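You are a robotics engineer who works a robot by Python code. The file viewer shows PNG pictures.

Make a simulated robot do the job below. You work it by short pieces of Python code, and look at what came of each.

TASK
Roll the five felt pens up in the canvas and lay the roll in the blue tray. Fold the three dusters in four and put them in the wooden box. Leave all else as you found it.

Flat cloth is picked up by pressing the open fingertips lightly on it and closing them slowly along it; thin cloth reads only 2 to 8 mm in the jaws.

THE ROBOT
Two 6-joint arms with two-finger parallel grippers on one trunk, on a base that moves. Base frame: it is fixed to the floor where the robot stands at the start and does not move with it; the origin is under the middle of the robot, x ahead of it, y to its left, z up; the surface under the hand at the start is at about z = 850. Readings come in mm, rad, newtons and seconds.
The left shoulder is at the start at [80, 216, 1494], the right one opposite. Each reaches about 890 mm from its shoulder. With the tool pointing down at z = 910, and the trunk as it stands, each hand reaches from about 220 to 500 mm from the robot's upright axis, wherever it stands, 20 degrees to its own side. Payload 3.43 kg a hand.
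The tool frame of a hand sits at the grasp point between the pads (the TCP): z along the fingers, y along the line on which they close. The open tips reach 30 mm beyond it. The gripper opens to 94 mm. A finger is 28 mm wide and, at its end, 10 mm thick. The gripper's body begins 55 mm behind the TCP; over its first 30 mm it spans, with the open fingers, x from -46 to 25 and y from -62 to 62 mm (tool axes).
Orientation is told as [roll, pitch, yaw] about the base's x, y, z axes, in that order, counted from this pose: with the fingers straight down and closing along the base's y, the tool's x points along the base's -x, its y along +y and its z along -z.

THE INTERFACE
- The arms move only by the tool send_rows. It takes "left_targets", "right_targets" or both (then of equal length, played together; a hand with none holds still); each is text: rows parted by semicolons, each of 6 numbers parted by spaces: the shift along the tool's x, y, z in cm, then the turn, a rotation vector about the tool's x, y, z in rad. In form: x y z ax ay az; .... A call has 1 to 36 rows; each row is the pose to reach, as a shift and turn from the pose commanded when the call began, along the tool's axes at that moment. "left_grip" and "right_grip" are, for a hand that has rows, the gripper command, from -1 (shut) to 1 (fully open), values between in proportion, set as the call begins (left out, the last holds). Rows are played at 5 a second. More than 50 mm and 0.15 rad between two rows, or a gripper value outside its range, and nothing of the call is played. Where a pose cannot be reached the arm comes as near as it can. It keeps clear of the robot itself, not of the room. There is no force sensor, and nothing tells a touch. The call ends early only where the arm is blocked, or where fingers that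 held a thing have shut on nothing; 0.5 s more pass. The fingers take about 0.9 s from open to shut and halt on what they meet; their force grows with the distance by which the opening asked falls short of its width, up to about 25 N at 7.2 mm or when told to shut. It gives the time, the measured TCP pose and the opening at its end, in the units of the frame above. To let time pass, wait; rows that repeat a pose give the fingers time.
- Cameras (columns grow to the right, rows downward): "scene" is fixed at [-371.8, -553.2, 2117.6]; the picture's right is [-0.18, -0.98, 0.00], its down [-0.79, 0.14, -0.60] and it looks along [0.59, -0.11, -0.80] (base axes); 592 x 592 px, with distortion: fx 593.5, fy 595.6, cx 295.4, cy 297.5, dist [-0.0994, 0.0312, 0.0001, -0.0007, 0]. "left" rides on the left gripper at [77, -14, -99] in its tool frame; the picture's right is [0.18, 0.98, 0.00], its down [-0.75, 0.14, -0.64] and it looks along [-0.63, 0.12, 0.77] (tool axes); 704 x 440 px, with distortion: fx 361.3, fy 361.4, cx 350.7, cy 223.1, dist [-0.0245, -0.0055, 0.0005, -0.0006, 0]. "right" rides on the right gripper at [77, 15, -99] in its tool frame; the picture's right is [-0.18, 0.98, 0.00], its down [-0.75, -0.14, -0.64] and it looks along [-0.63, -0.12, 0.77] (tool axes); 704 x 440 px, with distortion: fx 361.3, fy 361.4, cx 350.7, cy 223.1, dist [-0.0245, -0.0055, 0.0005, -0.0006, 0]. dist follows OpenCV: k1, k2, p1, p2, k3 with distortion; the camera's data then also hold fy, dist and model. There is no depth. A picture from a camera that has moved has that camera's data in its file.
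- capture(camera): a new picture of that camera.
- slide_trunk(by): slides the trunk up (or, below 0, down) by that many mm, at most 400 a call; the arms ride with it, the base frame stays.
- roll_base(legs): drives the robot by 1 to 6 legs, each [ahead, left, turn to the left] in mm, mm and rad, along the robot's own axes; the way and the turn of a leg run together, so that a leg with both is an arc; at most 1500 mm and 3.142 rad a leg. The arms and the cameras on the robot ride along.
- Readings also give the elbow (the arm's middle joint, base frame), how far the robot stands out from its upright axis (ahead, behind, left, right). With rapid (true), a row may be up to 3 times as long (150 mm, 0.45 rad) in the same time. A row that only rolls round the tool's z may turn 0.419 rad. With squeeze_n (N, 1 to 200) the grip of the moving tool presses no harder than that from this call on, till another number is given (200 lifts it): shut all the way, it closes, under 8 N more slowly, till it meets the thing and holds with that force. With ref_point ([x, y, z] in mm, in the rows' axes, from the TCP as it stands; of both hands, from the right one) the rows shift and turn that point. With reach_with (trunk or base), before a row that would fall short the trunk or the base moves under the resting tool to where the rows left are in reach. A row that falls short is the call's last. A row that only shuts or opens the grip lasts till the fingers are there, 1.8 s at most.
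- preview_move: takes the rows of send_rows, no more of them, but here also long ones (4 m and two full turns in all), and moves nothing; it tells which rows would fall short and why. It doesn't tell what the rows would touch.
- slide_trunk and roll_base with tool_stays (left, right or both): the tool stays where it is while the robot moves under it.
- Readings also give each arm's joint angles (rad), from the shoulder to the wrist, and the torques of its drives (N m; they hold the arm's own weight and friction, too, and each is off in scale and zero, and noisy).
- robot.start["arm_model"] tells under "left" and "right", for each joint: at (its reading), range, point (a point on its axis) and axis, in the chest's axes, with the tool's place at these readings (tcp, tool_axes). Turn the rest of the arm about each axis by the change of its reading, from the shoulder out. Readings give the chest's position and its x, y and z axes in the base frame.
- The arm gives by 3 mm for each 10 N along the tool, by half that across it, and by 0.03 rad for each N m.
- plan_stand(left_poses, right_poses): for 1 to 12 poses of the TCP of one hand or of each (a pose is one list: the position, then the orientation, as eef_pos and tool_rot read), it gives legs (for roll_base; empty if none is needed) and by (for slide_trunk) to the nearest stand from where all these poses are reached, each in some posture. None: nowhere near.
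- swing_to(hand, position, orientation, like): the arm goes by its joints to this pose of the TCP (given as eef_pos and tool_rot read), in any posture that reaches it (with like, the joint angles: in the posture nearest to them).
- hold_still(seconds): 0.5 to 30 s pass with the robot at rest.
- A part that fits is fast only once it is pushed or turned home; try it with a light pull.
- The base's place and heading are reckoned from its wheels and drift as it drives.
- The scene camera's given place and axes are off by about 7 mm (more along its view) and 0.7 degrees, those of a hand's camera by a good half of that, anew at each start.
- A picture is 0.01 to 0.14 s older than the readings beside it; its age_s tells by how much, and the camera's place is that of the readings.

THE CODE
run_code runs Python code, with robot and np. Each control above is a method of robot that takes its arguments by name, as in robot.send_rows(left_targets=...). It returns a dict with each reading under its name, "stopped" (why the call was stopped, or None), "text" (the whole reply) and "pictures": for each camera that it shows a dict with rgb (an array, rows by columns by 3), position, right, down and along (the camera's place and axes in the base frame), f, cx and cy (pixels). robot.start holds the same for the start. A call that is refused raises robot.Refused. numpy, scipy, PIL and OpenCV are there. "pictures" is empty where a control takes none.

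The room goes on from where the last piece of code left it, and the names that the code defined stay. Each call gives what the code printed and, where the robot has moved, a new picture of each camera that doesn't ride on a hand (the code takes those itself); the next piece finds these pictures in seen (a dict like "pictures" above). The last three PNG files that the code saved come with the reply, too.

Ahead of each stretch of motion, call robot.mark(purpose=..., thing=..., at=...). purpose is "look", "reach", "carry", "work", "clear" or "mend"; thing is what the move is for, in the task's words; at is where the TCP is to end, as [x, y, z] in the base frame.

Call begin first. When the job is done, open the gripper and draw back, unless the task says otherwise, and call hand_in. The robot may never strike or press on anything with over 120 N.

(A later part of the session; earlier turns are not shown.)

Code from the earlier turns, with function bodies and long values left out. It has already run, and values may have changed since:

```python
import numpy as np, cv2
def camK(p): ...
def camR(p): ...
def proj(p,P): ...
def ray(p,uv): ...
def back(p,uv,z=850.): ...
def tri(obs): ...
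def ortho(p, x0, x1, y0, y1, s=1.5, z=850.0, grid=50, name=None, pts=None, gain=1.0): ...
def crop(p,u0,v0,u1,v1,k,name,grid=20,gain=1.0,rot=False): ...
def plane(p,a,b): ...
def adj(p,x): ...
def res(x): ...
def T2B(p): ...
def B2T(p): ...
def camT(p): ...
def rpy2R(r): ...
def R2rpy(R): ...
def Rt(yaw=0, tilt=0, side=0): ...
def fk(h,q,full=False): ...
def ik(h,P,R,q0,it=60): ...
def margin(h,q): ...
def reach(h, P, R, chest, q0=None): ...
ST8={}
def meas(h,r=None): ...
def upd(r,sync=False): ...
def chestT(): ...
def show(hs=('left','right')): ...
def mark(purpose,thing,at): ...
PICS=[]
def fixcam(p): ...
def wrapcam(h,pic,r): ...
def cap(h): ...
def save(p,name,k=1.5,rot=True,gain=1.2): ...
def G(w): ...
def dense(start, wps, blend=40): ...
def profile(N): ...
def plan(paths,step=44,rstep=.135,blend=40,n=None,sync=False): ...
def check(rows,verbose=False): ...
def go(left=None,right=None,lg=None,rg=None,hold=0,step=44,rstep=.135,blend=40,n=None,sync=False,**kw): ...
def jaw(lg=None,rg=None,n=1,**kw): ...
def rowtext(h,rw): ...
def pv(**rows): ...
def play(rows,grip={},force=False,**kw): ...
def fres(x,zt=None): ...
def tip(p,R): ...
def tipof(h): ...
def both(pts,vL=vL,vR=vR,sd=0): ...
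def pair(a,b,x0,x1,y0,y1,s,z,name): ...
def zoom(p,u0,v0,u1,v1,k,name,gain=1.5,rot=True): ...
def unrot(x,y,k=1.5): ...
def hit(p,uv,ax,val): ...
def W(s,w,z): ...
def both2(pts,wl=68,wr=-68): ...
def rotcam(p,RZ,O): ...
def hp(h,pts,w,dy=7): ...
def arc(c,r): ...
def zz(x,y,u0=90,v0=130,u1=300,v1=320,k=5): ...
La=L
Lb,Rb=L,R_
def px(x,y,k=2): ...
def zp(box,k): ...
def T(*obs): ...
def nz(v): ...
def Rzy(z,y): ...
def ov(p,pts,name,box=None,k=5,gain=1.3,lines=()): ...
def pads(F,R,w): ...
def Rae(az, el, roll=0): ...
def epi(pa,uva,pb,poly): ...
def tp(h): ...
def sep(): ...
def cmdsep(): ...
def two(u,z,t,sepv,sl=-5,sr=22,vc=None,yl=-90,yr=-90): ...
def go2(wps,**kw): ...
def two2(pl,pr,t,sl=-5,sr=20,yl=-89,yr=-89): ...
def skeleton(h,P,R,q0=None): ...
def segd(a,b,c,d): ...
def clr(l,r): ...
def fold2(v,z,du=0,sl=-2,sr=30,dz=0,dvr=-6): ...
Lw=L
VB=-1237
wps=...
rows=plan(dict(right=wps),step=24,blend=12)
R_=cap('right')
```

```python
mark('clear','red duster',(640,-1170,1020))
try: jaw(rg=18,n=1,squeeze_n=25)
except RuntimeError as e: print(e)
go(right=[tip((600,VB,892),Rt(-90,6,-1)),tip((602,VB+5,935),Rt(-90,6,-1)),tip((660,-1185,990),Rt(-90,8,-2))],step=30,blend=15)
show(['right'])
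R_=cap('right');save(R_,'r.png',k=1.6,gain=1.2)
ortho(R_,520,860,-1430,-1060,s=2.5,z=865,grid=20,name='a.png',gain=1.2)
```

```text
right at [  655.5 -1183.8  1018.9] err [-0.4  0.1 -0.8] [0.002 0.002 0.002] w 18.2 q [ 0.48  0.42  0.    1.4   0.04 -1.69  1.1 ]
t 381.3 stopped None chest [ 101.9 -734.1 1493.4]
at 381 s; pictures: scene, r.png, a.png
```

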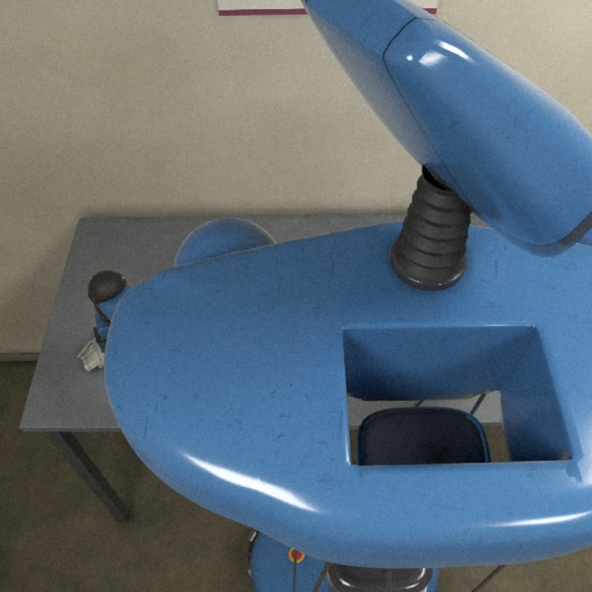

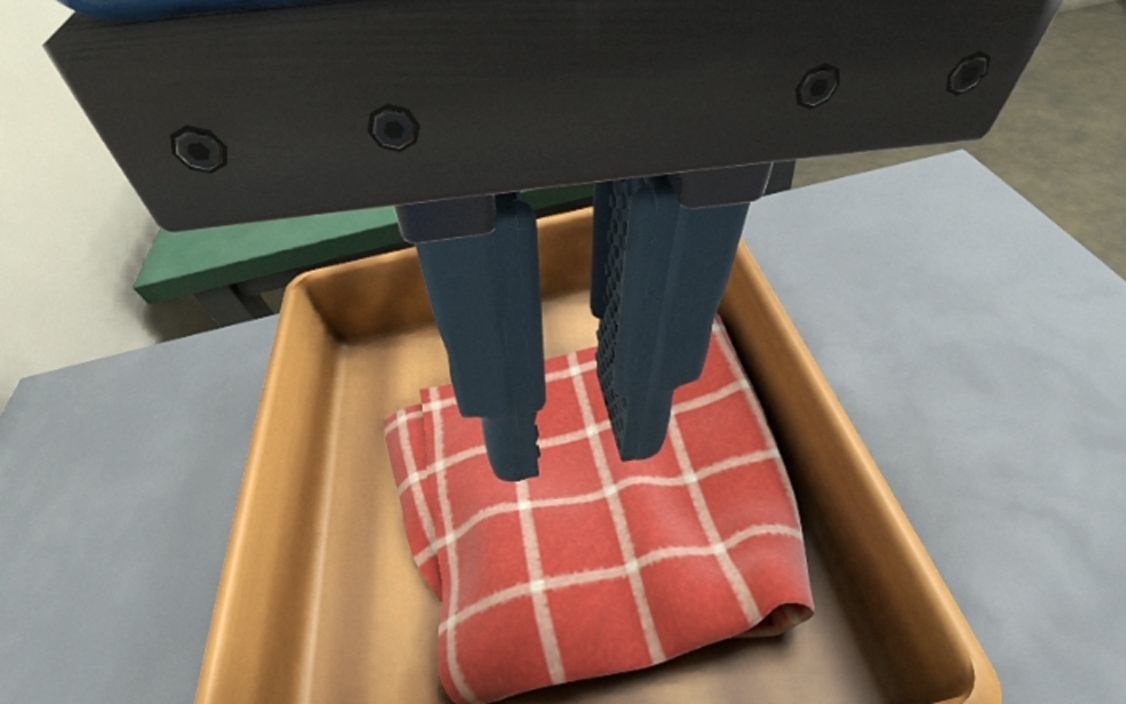

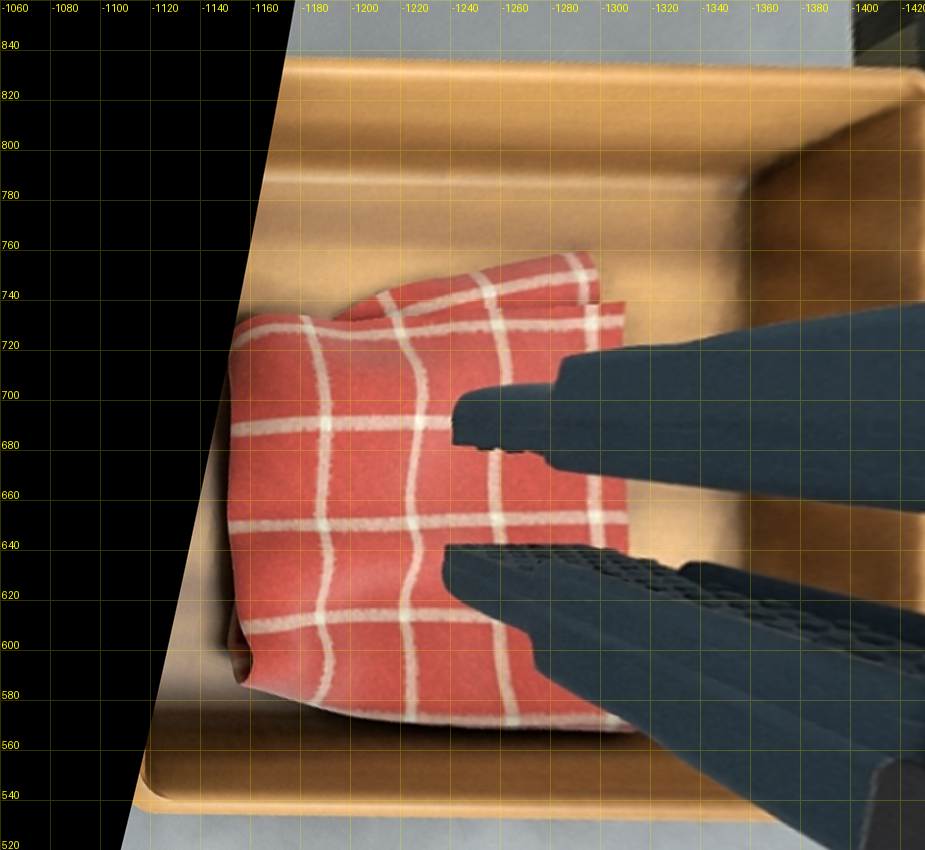

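```python
Rp=fixcam([p for p in PICS if p['hand']=='right'][-2])
f=lambda x,y:px(x,y,1.6)
for n_,a,b in [('corner',(420,389),(164,352)),('x1',(436,405),(184,377)),('x2',(441,466),(153,473)),('x3',(450,535),(121,608)),('x4',(524,505),(243,546)),('x5',(611,490),(402,515)),('x6',(629,566),(399,667)),('low',(400,420),(131,397)),('floor',(340,343),(97,288))]:
    print(n_,T((R_,f(*a)),(Rp,f(*b))))
Rbox1=R_
```

```text
corner (array([  738.8, -1308.8,   866.2]), array([0.1, 0.1]))
x1 (array([  731.3, -1298.2,   862.4]), array([0.1, 0.1]))
x2 (array([  729.3, -1258.7,   865. ]), array([0.5, 0.5]))
x3 (array([  726.3, -1220. ,   866.3]), array([0.6, 0.6]))
x4 (array([  690.2, -1224. ,   873.3]), array([0.7, 0.7]))
x5 (array([  650.7, -1222.8,   871.5]), array([1.1, 1.1]))
x6 (array([  651.7, -1189.1,   870.1]), array([1.6, 1.6]))
low (array([  752.5, -1296.9,   859.5]), array([0.6, 0.6]))
floor (array([  792.7, -1368.8,   857.4]), array([0.5, 0.5]))
at 381 s; pictures: none, as the robot has not moved
```

```python
print('W1',T((Lw,px(849,779)),(Lb,px(586,562))))
ortho(Lw,440,720,-320,0,s=3.6,z=865,grid=20,name='a.png',gain=1.1)
ortho(La,440,720,-320,0,s=3.6,z=865,grid=20,name='b.png',gain=1.1)
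ortho(Lb,440,720,-320,0,s=3.6,z=865,grid=20,name='c.png',gain=1.1)
```

```text
W1 (array([ 484.7, -246.9,  859.8]), array([0.5, 0.5]))
at 381 s; pictures: a.png, b.png, c.png
```

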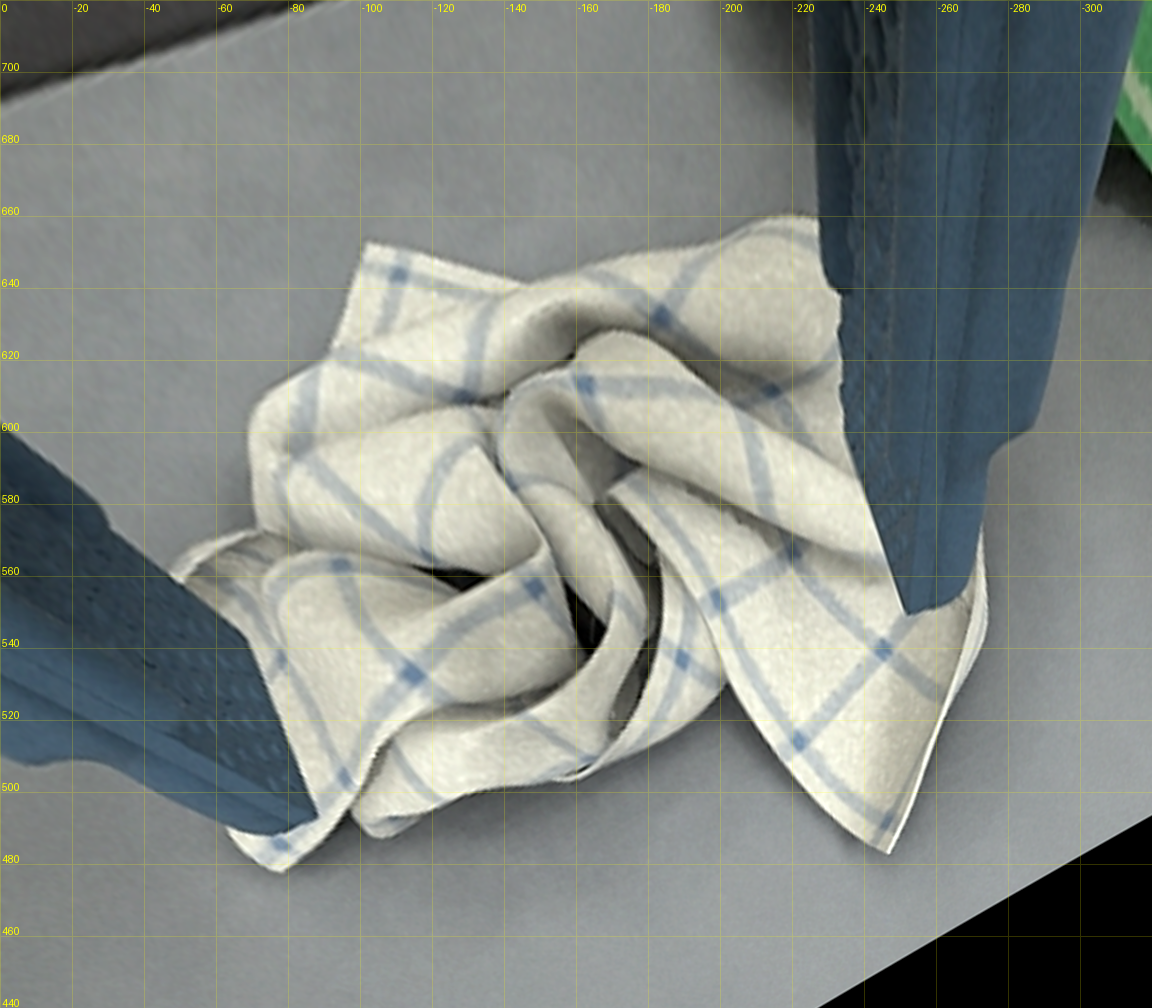

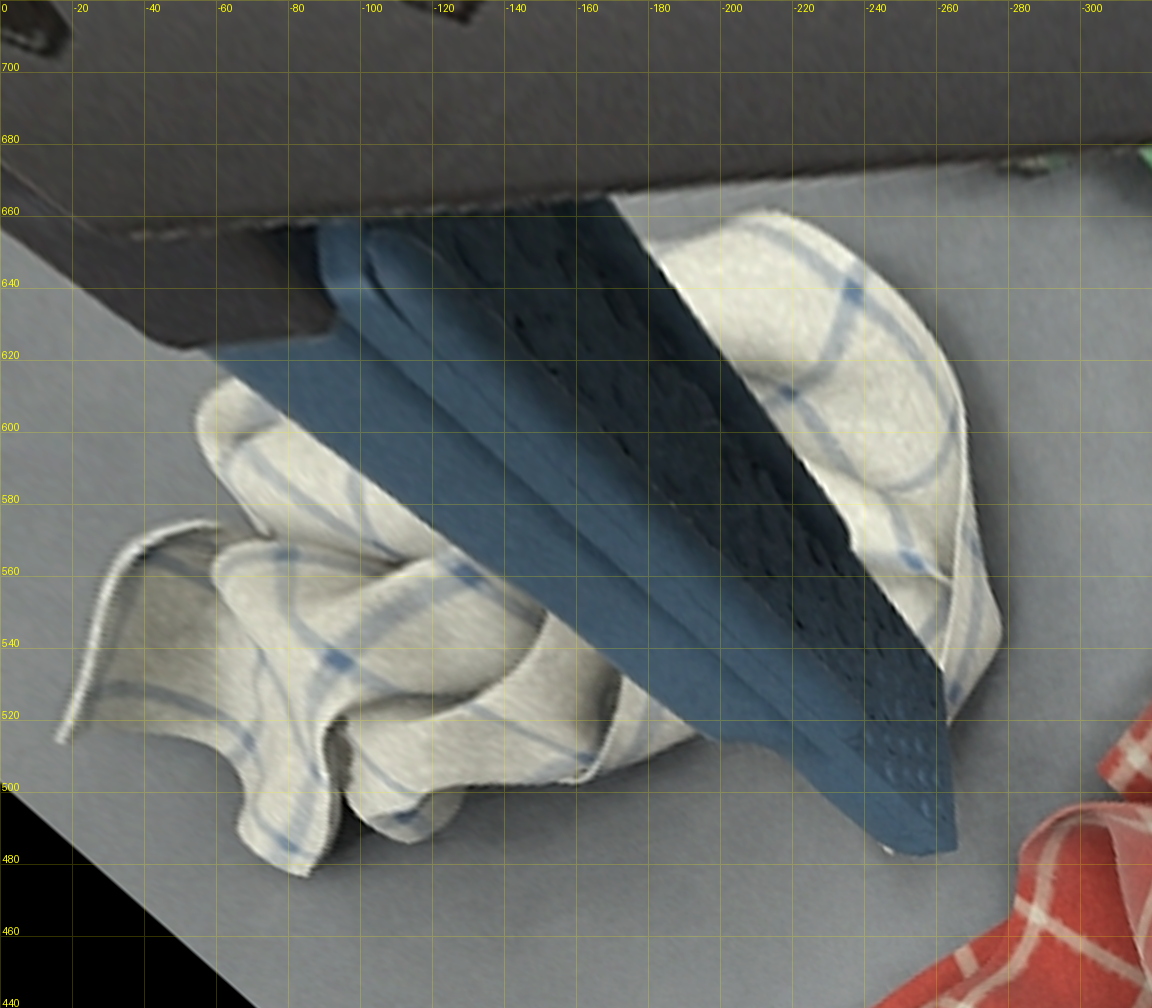

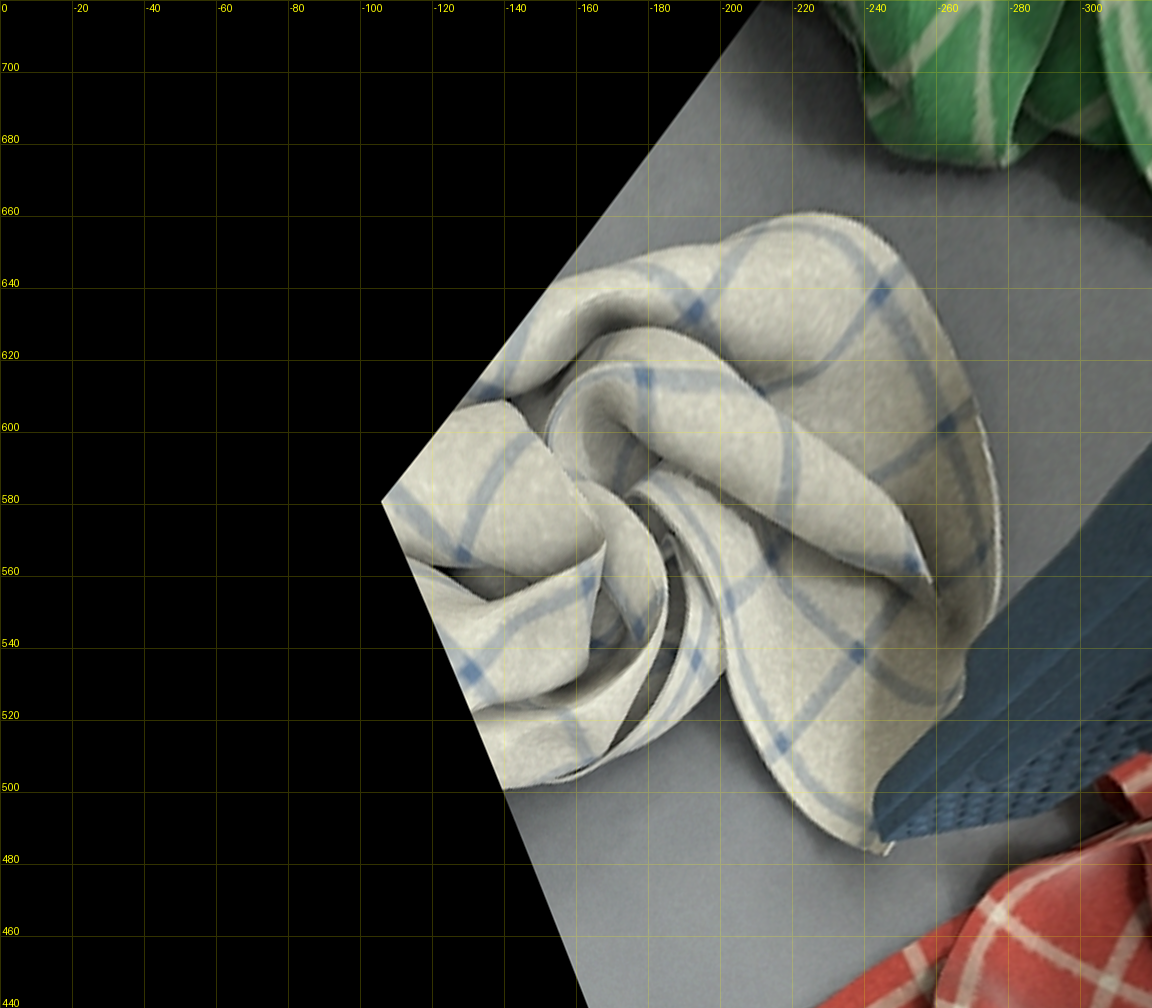

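```python
cands=[fixcam(p) for p in PICS if p['hand']=='left' and abs(p['toolP'][0]-425)<10 and abs(p['toolP'][1]+264)<5]
print([(p['id'],p['toolP'].round()) for p in cands])
Le=cands[-1]
zoom(Le,430,140,704,340,4,'a.png',gain=1.1)
zoom(Lw,170,30,340,200,6,'b.png',gain=1.1)
Rw=[fixcam(p) for p in PICS if p['hand']=='right' and abs(p['toolP'][1]+510)<3][-1]
zoom(Rw,140,130,320,240,6,'c.png',gain=1.1)
```

```text
[(141, array([ 429., -263.,  882.])), (142, array([ 429., -263.,  882.])), (144, array([ 429., -263.,  882.])), (145, array([ 422., -264.,  912.])), (147, array([ 422., -264.,  912.]))]
at 381 s; pictures: a.png, b.png, c.png
```

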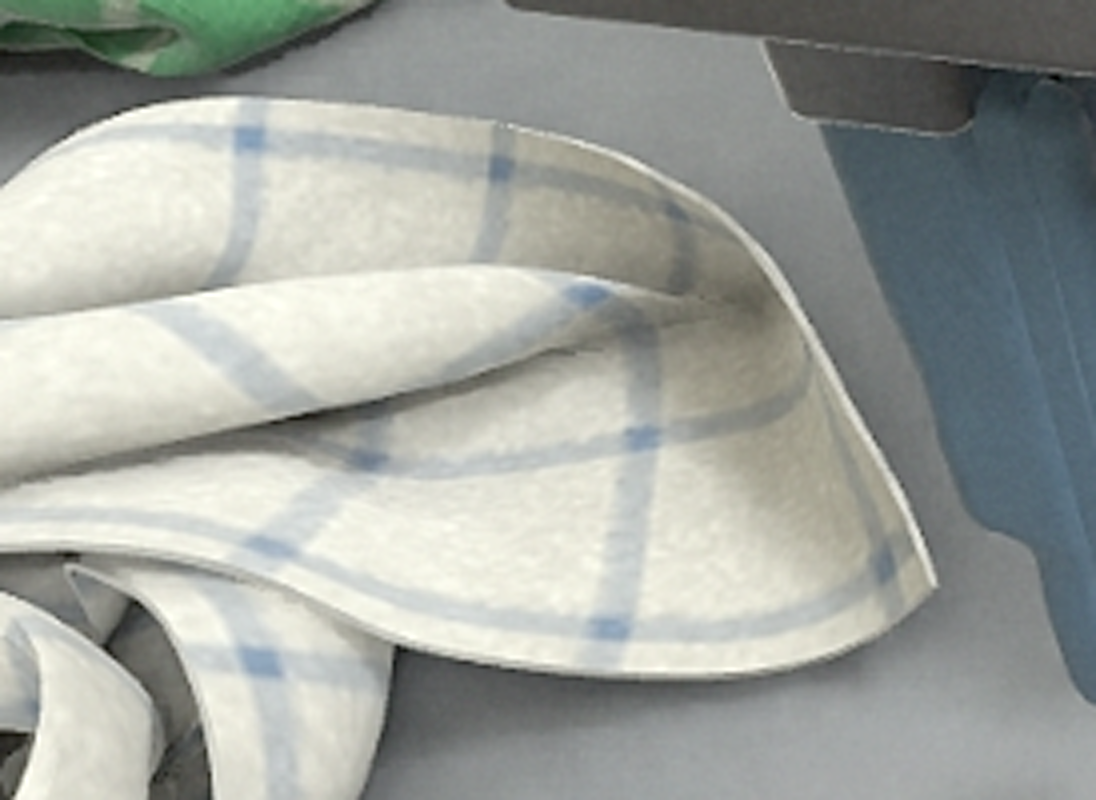

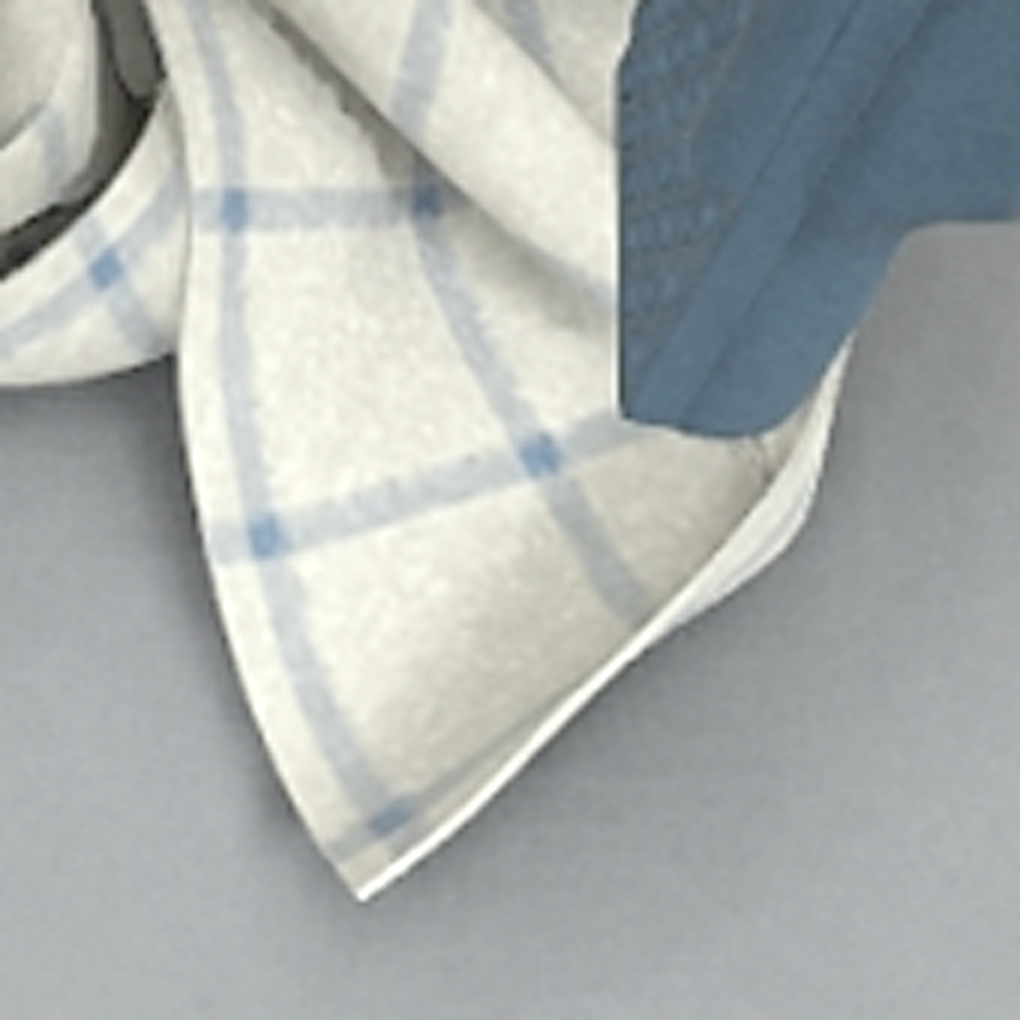

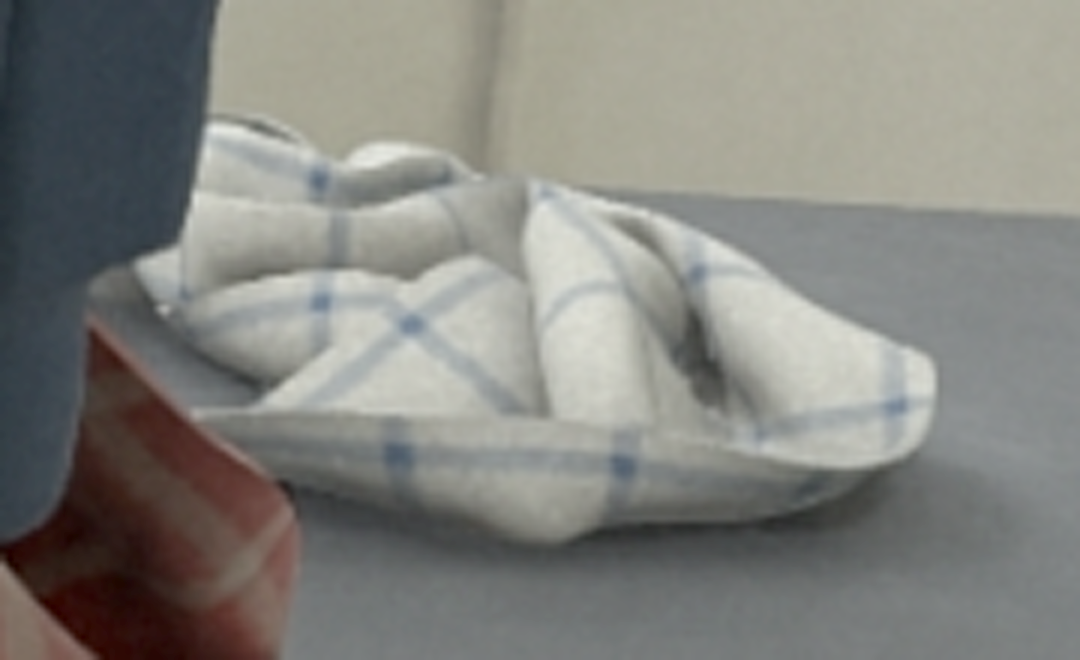

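```python
za=zp((430,140,704,340),4);zb=zp((170,30,340,200),6);zc=zp((140,130,320,240),6)
print('tip',T((Le,za(936,586)),(Lw,zb(362,900))))
print('x0',T((Le,za(882,565)),(Lw,zb(390,820))))
print('x left1',T((Le,za(608,627)),(Lw,zb(264,537))))
print('x11',T((Le,za(642,436)),(Lw,zb(540,455))))
re=[zb(*q) for q in[(362,900),(450,835),(560,715),(660,615),(790,470),(850,340)]]
for q in[(900,495),(860,425),(815,345),(770,265)]: print('right edge',epi(Le,za(*q),Lw,re))
le=[zb(*q) for q in[(362,900),(300,810),(245,700),(210,560),(180,370)]]
for q in[(880,632),(800,664),(700,676),(610,676)]: print('left edge',epi(Le,za(*q),Lw,le))
```

```text
tip (array([ 483.9, -246.8,  862.7]), array([0.1, 0.1]))
x0 (array([ 493.9, -246.1,  860.1]), array([0.2, 0.2]))
x left1 (array([ 518.7, -220.3,  856.2]), array([0.2, 0.2]))
x11 (array([ 548.3, -244.8,  851.2]), array([0.1, 0.1]))
right edge (array([ 496.4, -253.2,  865.6]), 0.0)
right edge (array([ 506.7, -256.9,  869.2]), 0.0)
right edge (array([ 520.1, -261.9,  872.2]), 0.0)
right edge (array([ 532.9, -266.6,  876.7]), 0.1)
left edge (array([ 490.3, -240.3,  854.8]), 0.0)
left edge (array([ 497.3, -231.8,  851.9]), 0.0)
left edge (array([ 505.5, -222.9,  853.2]), 0.1)
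left edge (array([ 513.6, -215.9,  854.8]), 0.0)
at 381 s; pictures: none, as the robot has not moved
```

```python
RW=Rt(-23,0,0);pw=np.array([499,-243.5,880.6])
mark('reach','white duster',pw)
paths=dict(left=[(pw+[-4,4,60],RW),(pw+[0,0,30],RW)],right=[((600,-1050,1020),Rt(-20,10,10)),((560,-930,990),Rt(60,15,25))])
rows=plan(paths,step=40,rstep=.145,blend=20);print(check(rows,True),pv(**rows))
play(rows,{'left':28,'right':70});show()
L=cap('left');ov(L,[[483.9,-246.8,862.7]],'a.png',(200,30,500,300),3.5,1.1,pads(pw+[0,0,-30],RW,28))
```

```text
left 20 rows; margin 0.2 jump 0.04 end [ 0.71  0.18  0.    1.42  0.   -1.6  -1.11]
right 20 rows; margin 0.2 jump 0.13 end [ 0.2  -0.06  0.    1.87  0.48 -1.62 -1.18]
True every row is in reach
left at [ 499.1 -243.8  910.1] err [ 0.1 -0.3 -0.5] [ 0.004 -0.002  0.001] w 27.9 q [ 0.71  0.18  0.    1.42 -0.   -1.6  -1.11]
right at [ 559.8 -929.7  990.2] err [-0.2  0.3  0.2] [0.005 0.004 0.   ] w 70.5 q [ 0.21 -0.06  0.    1.87  0.48 -1.62 -1.18]
t 385.8 stopped None chest [ 101.8 -734.  1493.4]
at 386 s; pictures: scene, a.png
```

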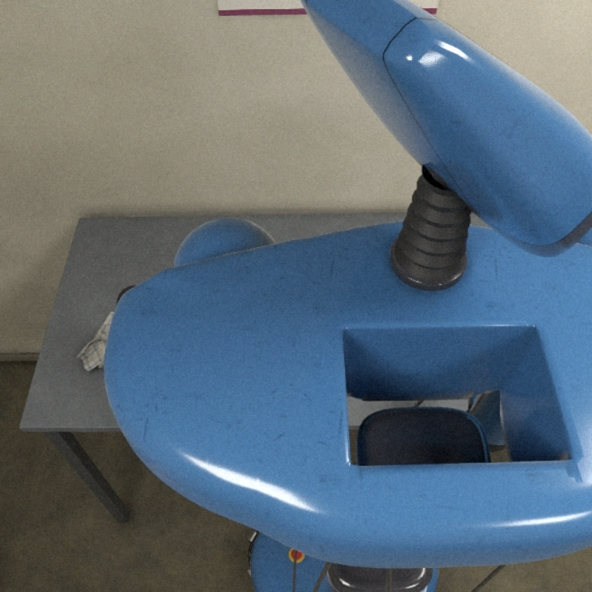

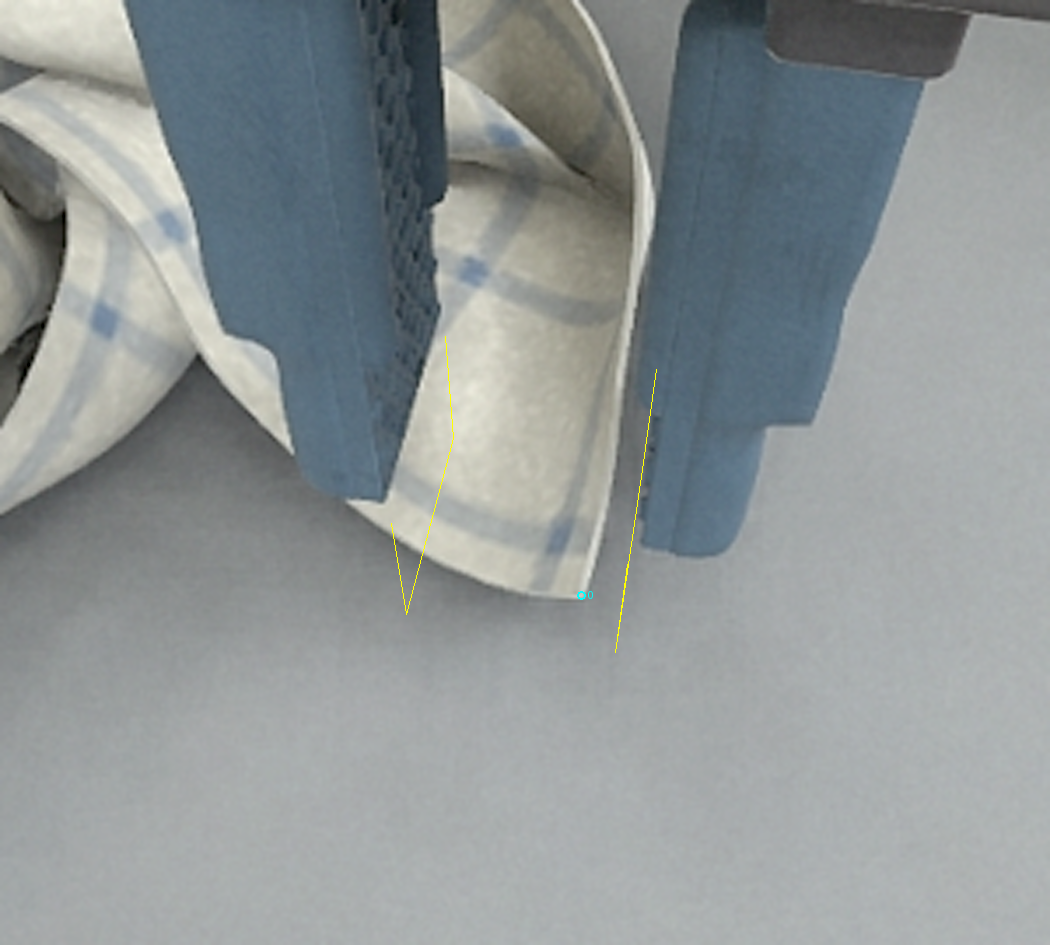

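```python
go(left=[(pw,RW)],step=16)
show(['left'])
jaw(lg=0,squeeze_n=7)
show(['left'])
L=cap('left');zoom(L,200,30,500,300,3.5,'a.png',gain=1.1)
```

```text
left at [ 499.4 -243.3  881.7] err [0.4 0.2 1.1] [ 0.006 -0.005  0.001] w 27.9 q [ 0.71  0.19  0.    1.31 -0.   -1.5  -1.11]
t 386.7 stopped None chest [ 101.3 -734.3 1493.5]
left at [ 499.1 -243.1  881.7] err [0.1 0.4 1.1] [-0.003 -0.002  0.001] w 2.1 q [ 0.71  0.2   0.    1.31  0.   -1.5  -1.11]
t 388.7 stopped None chest [ 101.3 -734.2 1493.4]
at 389 s; pictures: scene, a.png
```

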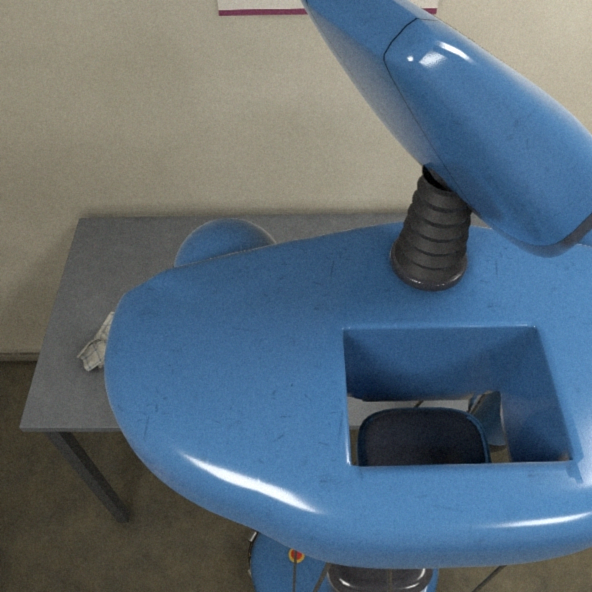

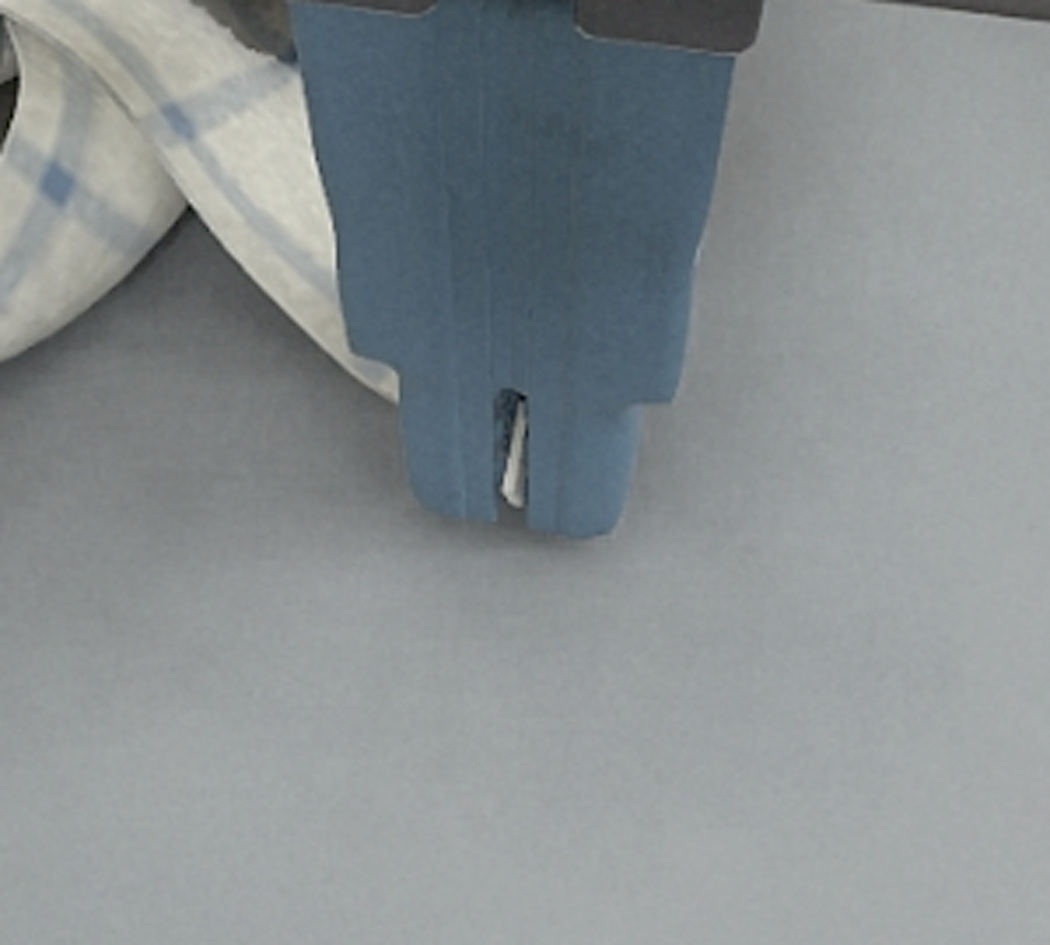

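```python
RH=Rt(-90,60,-12)
wl=[tip((502,-246,900),RW),tip((510,-290,1010),Rt(-40,15,0)),tip((535,-420,1130),Rt(-65,35,-5)),tip((590,-590,1230),Rt(-85,52,-10)),tip((630,-700,1275),RH)]
wr=[tip((545,-885,975),Rae(62,20))]
mark('work','white duster',wl[-1][0])
rows=plan(dict(left=wl,right=wr),step=36,rstep=.13,blend=50);print(check(rows,True),pv(**rows))
```

```text
UNREACHABLE left 13 [ 551. -533. 1219.] [ 0.04 -0.11  0.    2.57  0.15 -1.66 -1.33] 9.7
left 20 rows; margin 0.0 jump 0.15 end [ 0.04 -0.11  0.    2.57  0.15 -1.66 -1.33]
right 20 rows; margin 0.4 jump 0.04 end [ 0.47 -0.16  0.    1.61  1.23 -1.51 -1.68]
False left hand would fall short: row 13, 14, 15, 16, 17, 18 (row 13: joint 3 at its end (1 is at the shoulder); short by 11.0 mm and 0.017 rad; another posture of the arm reaches the last pose; with reach_with the robot looks for a place from which the rows are in reach)
at 389 s; pictures: scene
```

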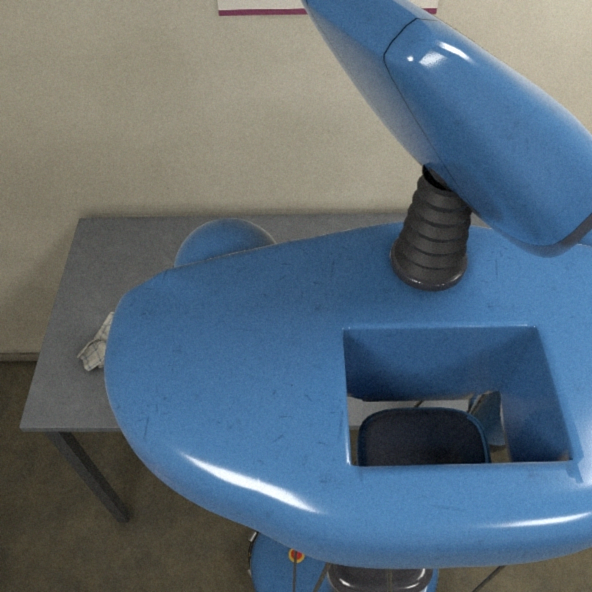

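```python
ch=chestT()[0]
for u,v,z in[(630,-700,1275),(630,-760,1275),(650,-760,1290),(630,-760,1250),(600,-780,1260),(660,-740,1270)]:
    print((u,v,z),[(t,s,reach('left',*tip((u,v,z),Rt(-90,t,s)),ch,ST8['left_joint angles'])[1:3]) for t,s in[(50,0),(55,10),(60,0),(60,-12),(70,0)]])
```

```text
(630, -700, 1275) [(50, 0, (0.0, 0.15)), (55, 10, (0.0, 0.24)), (60, 0, (0.0, 0.18)), (60, -12, (0.0, 0.12)), (70, 0, (0.0, 0.18))]
(630, -760, 1275) [(50, 0, (0.0, 0.17)), (55, 10, (0.0, 0.23)), (60, 0, (0.0, 0.3)), (60, -12, (0.0, 0.22)), (70, 0, (0.0, 0.31))]
(650, -760, 1290) [(50, 0, (0.0, 0.16)), (55, 10, (0.0, 0.23)), (60, 0, (0.0, 0.34)), (60, -12, (0.0, 0.26)), (70, 0, (0.0, 0.33))]
(630, -760, 1250) [(50, 0, (0.0, 0.23)), (55, 10, (0.0, 0.29)), (60, 0, (0.0, 0.33)), (60, -12, (0.0, 0.25)), (70, 0, (0.0, 0.34))]
(600, -780, 1260) [(50, 0, (0.0, 0.17)), (55, 10, (0.0, 0.22)), (60, 0, (0.0, 0.3)), (60, -12, (0.0, 0.21)), (70, 0, (0.0, 0.32))]
(660, -740, 1270) [(50, 0, (0.0, 0.22)), (55, 10, (0.0, 0.29)), (60, 0, (0.0, 0.34)), (60, -12, (0.0, 0.27)), (70, 0, (0.0, 0.34))]
at 389 s; pictures: none, as the robot has not moved
```

```python
RH=Rt(-90,58,0)
wl=[tip((502,-246,900),RW),tip((512,-290,1010),Rt(-40,15,2)),tip((535,-430,1100),Rt(-62,32,2)),tip((580,-620,1185),Rt(-82,47,2)),tip((620,-760,1275),RH)]
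wr=[tip((530,-945,975),Rae(62,20))]
mark('work','white duster',wl[-1][0])
rows=plan(dict(left=wl,right=wr),step=36,rstep=.13,blend=50);print(check(rows,True),pv(**rows))
try: play(rows,{'left':0},squeeze_n=25)
except RuntimeError as e: print(e)
show()
```

```text
left 21 rows; margin 0.05 jump 0.16 end [-0.79  0.28  0.    2.28 -0.65 -1.68 -1.17]
right 21 rows; margin 0.31 jump 0.04 end [ 0.67 -0.1   0.    1.56  1.2  -1.69 -1.74]
True every row is in reach
left at [ 594.2 -760.7 1291.9] err [-0.4 -0.7  1. ] [-0.002 -0.002 -0.   ] w 2.1 q [-0.8   0.28  0.    2.28 -0.65 -1.69 -1.16]
right at [ 516.9 -969.8  985.7] err [0.1 0.1 0.4] [0.002 0.007 0.001] w 70.5 q [ 0.67 -0.1   0.    1.56  1.2  -1.7  -1.73]
t 393.4 stopped None chest [ 101.5 -734.1 1493.4]
at 394 s; pictures: scene
```

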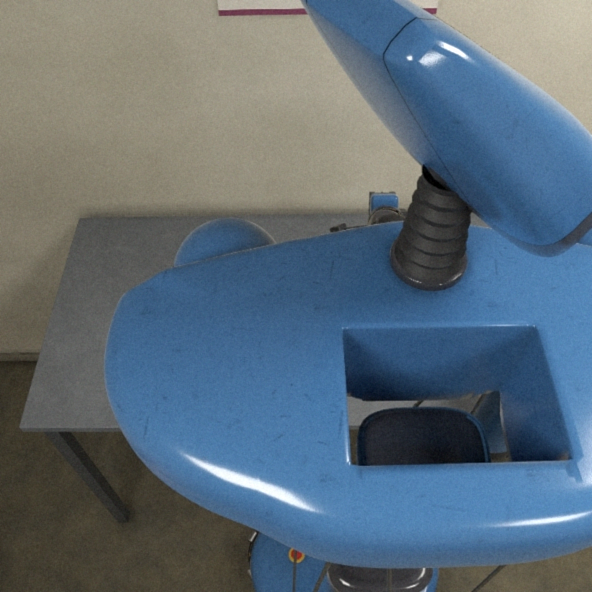

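```python
R_=cap('right');save(R_,'r.png',k=2,gain=1.2);L=cap('left');save(L,'l.png',k=2,gain=1.1)
```

```text
at 396 s; pictures: r.png, l.png
```

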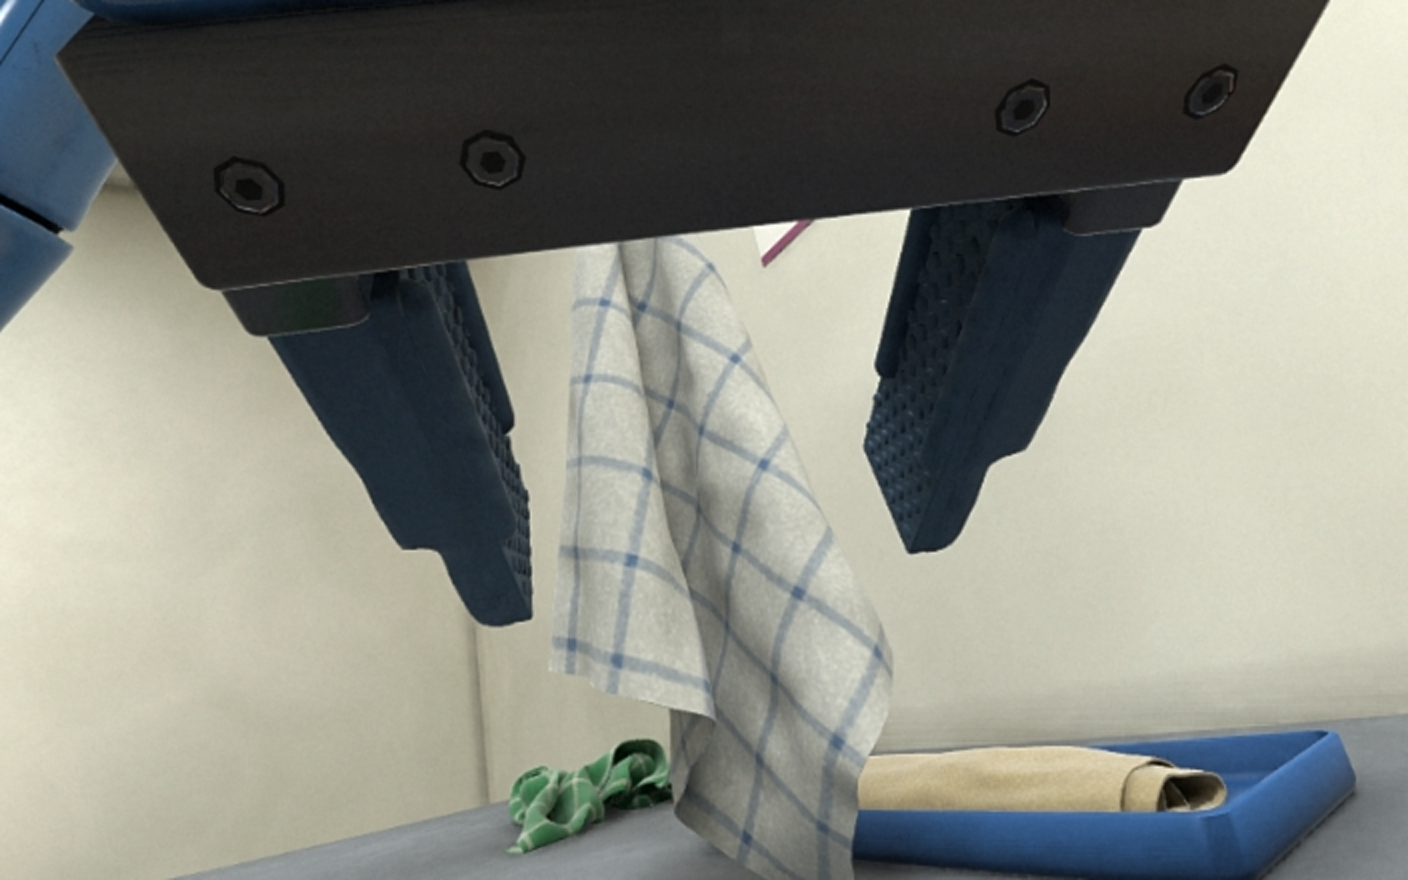

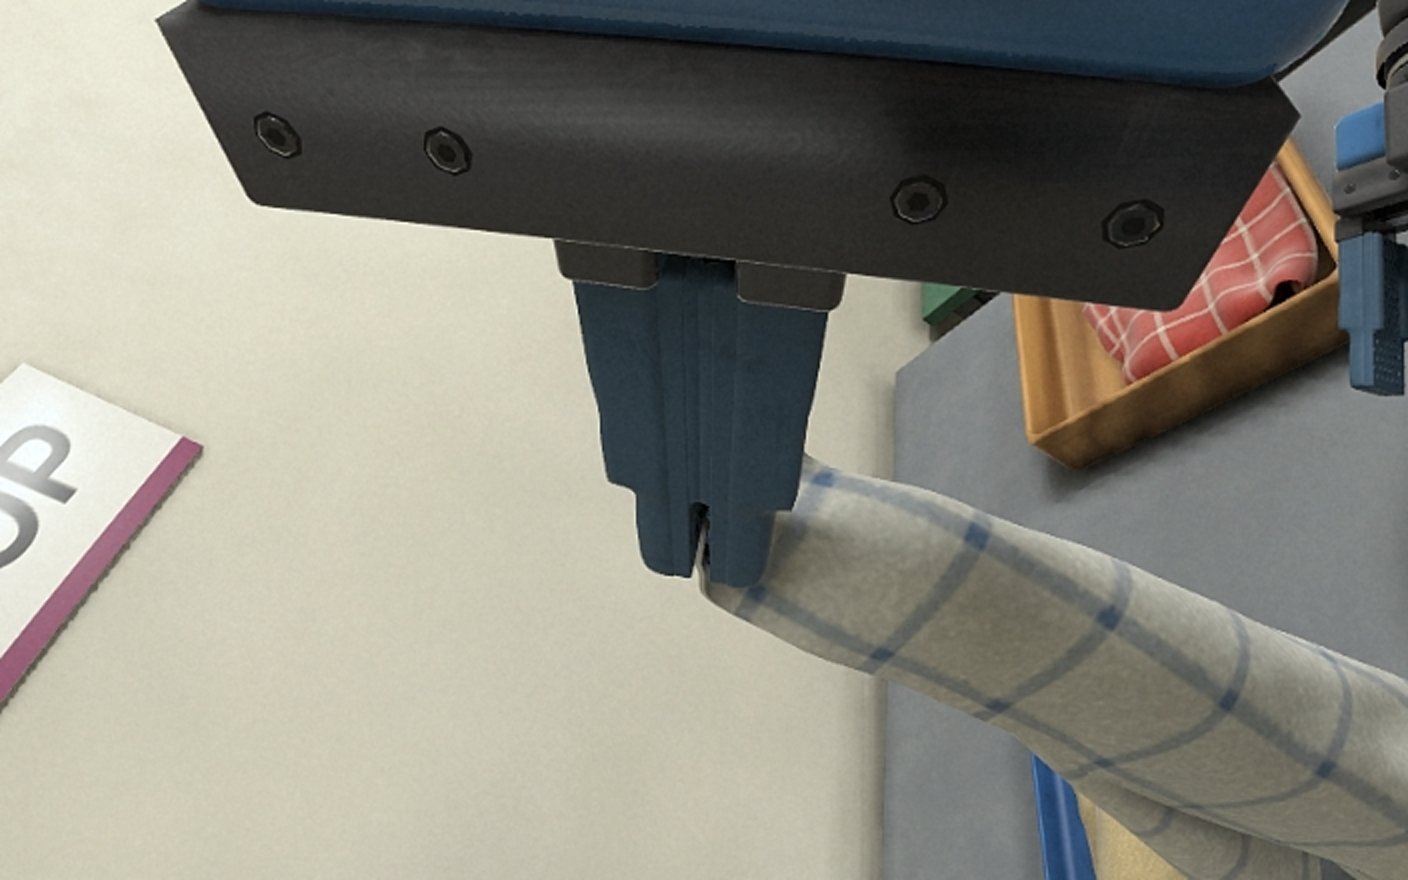

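```python
import inspect
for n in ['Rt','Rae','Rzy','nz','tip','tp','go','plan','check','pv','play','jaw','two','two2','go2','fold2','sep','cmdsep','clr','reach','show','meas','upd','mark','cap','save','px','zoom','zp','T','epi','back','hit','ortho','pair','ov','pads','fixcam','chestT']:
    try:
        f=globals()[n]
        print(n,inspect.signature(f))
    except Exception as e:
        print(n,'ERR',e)
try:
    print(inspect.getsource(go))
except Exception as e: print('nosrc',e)
R_=cap('right'); L=cap('left')
save(R_,'r.png',2); save(L,'l.png',2)
show()
```

```text
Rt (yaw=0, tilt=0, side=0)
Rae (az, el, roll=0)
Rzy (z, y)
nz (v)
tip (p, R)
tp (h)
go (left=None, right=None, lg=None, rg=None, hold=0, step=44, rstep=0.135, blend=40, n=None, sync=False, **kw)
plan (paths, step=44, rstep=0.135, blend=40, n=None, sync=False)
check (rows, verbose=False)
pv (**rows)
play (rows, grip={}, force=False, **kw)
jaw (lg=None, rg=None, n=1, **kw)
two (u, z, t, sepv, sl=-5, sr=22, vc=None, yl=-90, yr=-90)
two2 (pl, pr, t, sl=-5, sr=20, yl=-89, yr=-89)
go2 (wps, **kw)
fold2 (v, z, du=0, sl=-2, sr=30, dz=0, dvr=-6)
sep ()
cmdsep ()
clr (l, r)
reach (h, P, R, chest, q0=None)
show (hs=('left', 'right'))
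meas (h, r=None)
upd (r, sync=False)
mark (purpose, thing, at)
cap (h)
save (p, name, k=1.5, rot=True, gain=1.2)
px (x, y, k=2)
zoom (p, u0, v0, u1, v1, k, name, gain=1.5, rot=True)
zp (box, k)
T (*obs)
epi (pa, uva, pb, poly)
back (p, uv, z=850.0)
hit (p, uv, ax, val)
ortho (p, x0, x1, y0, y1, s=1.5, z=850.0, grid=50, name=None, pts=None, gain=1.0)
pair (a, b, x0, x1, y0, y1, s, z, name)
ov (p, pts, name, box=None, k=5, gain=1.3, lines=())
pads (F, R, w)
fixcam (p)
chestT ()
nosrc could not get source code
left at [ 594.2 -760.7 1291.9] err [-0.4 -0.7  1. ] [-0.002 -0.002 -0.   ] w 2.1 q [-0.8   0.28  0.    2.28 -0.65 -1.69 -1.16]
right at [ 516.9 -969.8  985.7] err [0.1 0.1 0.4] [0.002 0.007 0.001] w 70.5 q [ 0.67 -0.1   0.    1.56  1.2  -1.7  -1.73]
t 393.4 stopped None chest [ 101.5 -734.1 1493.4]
at 396 s; pictures: r.png, l.png
```

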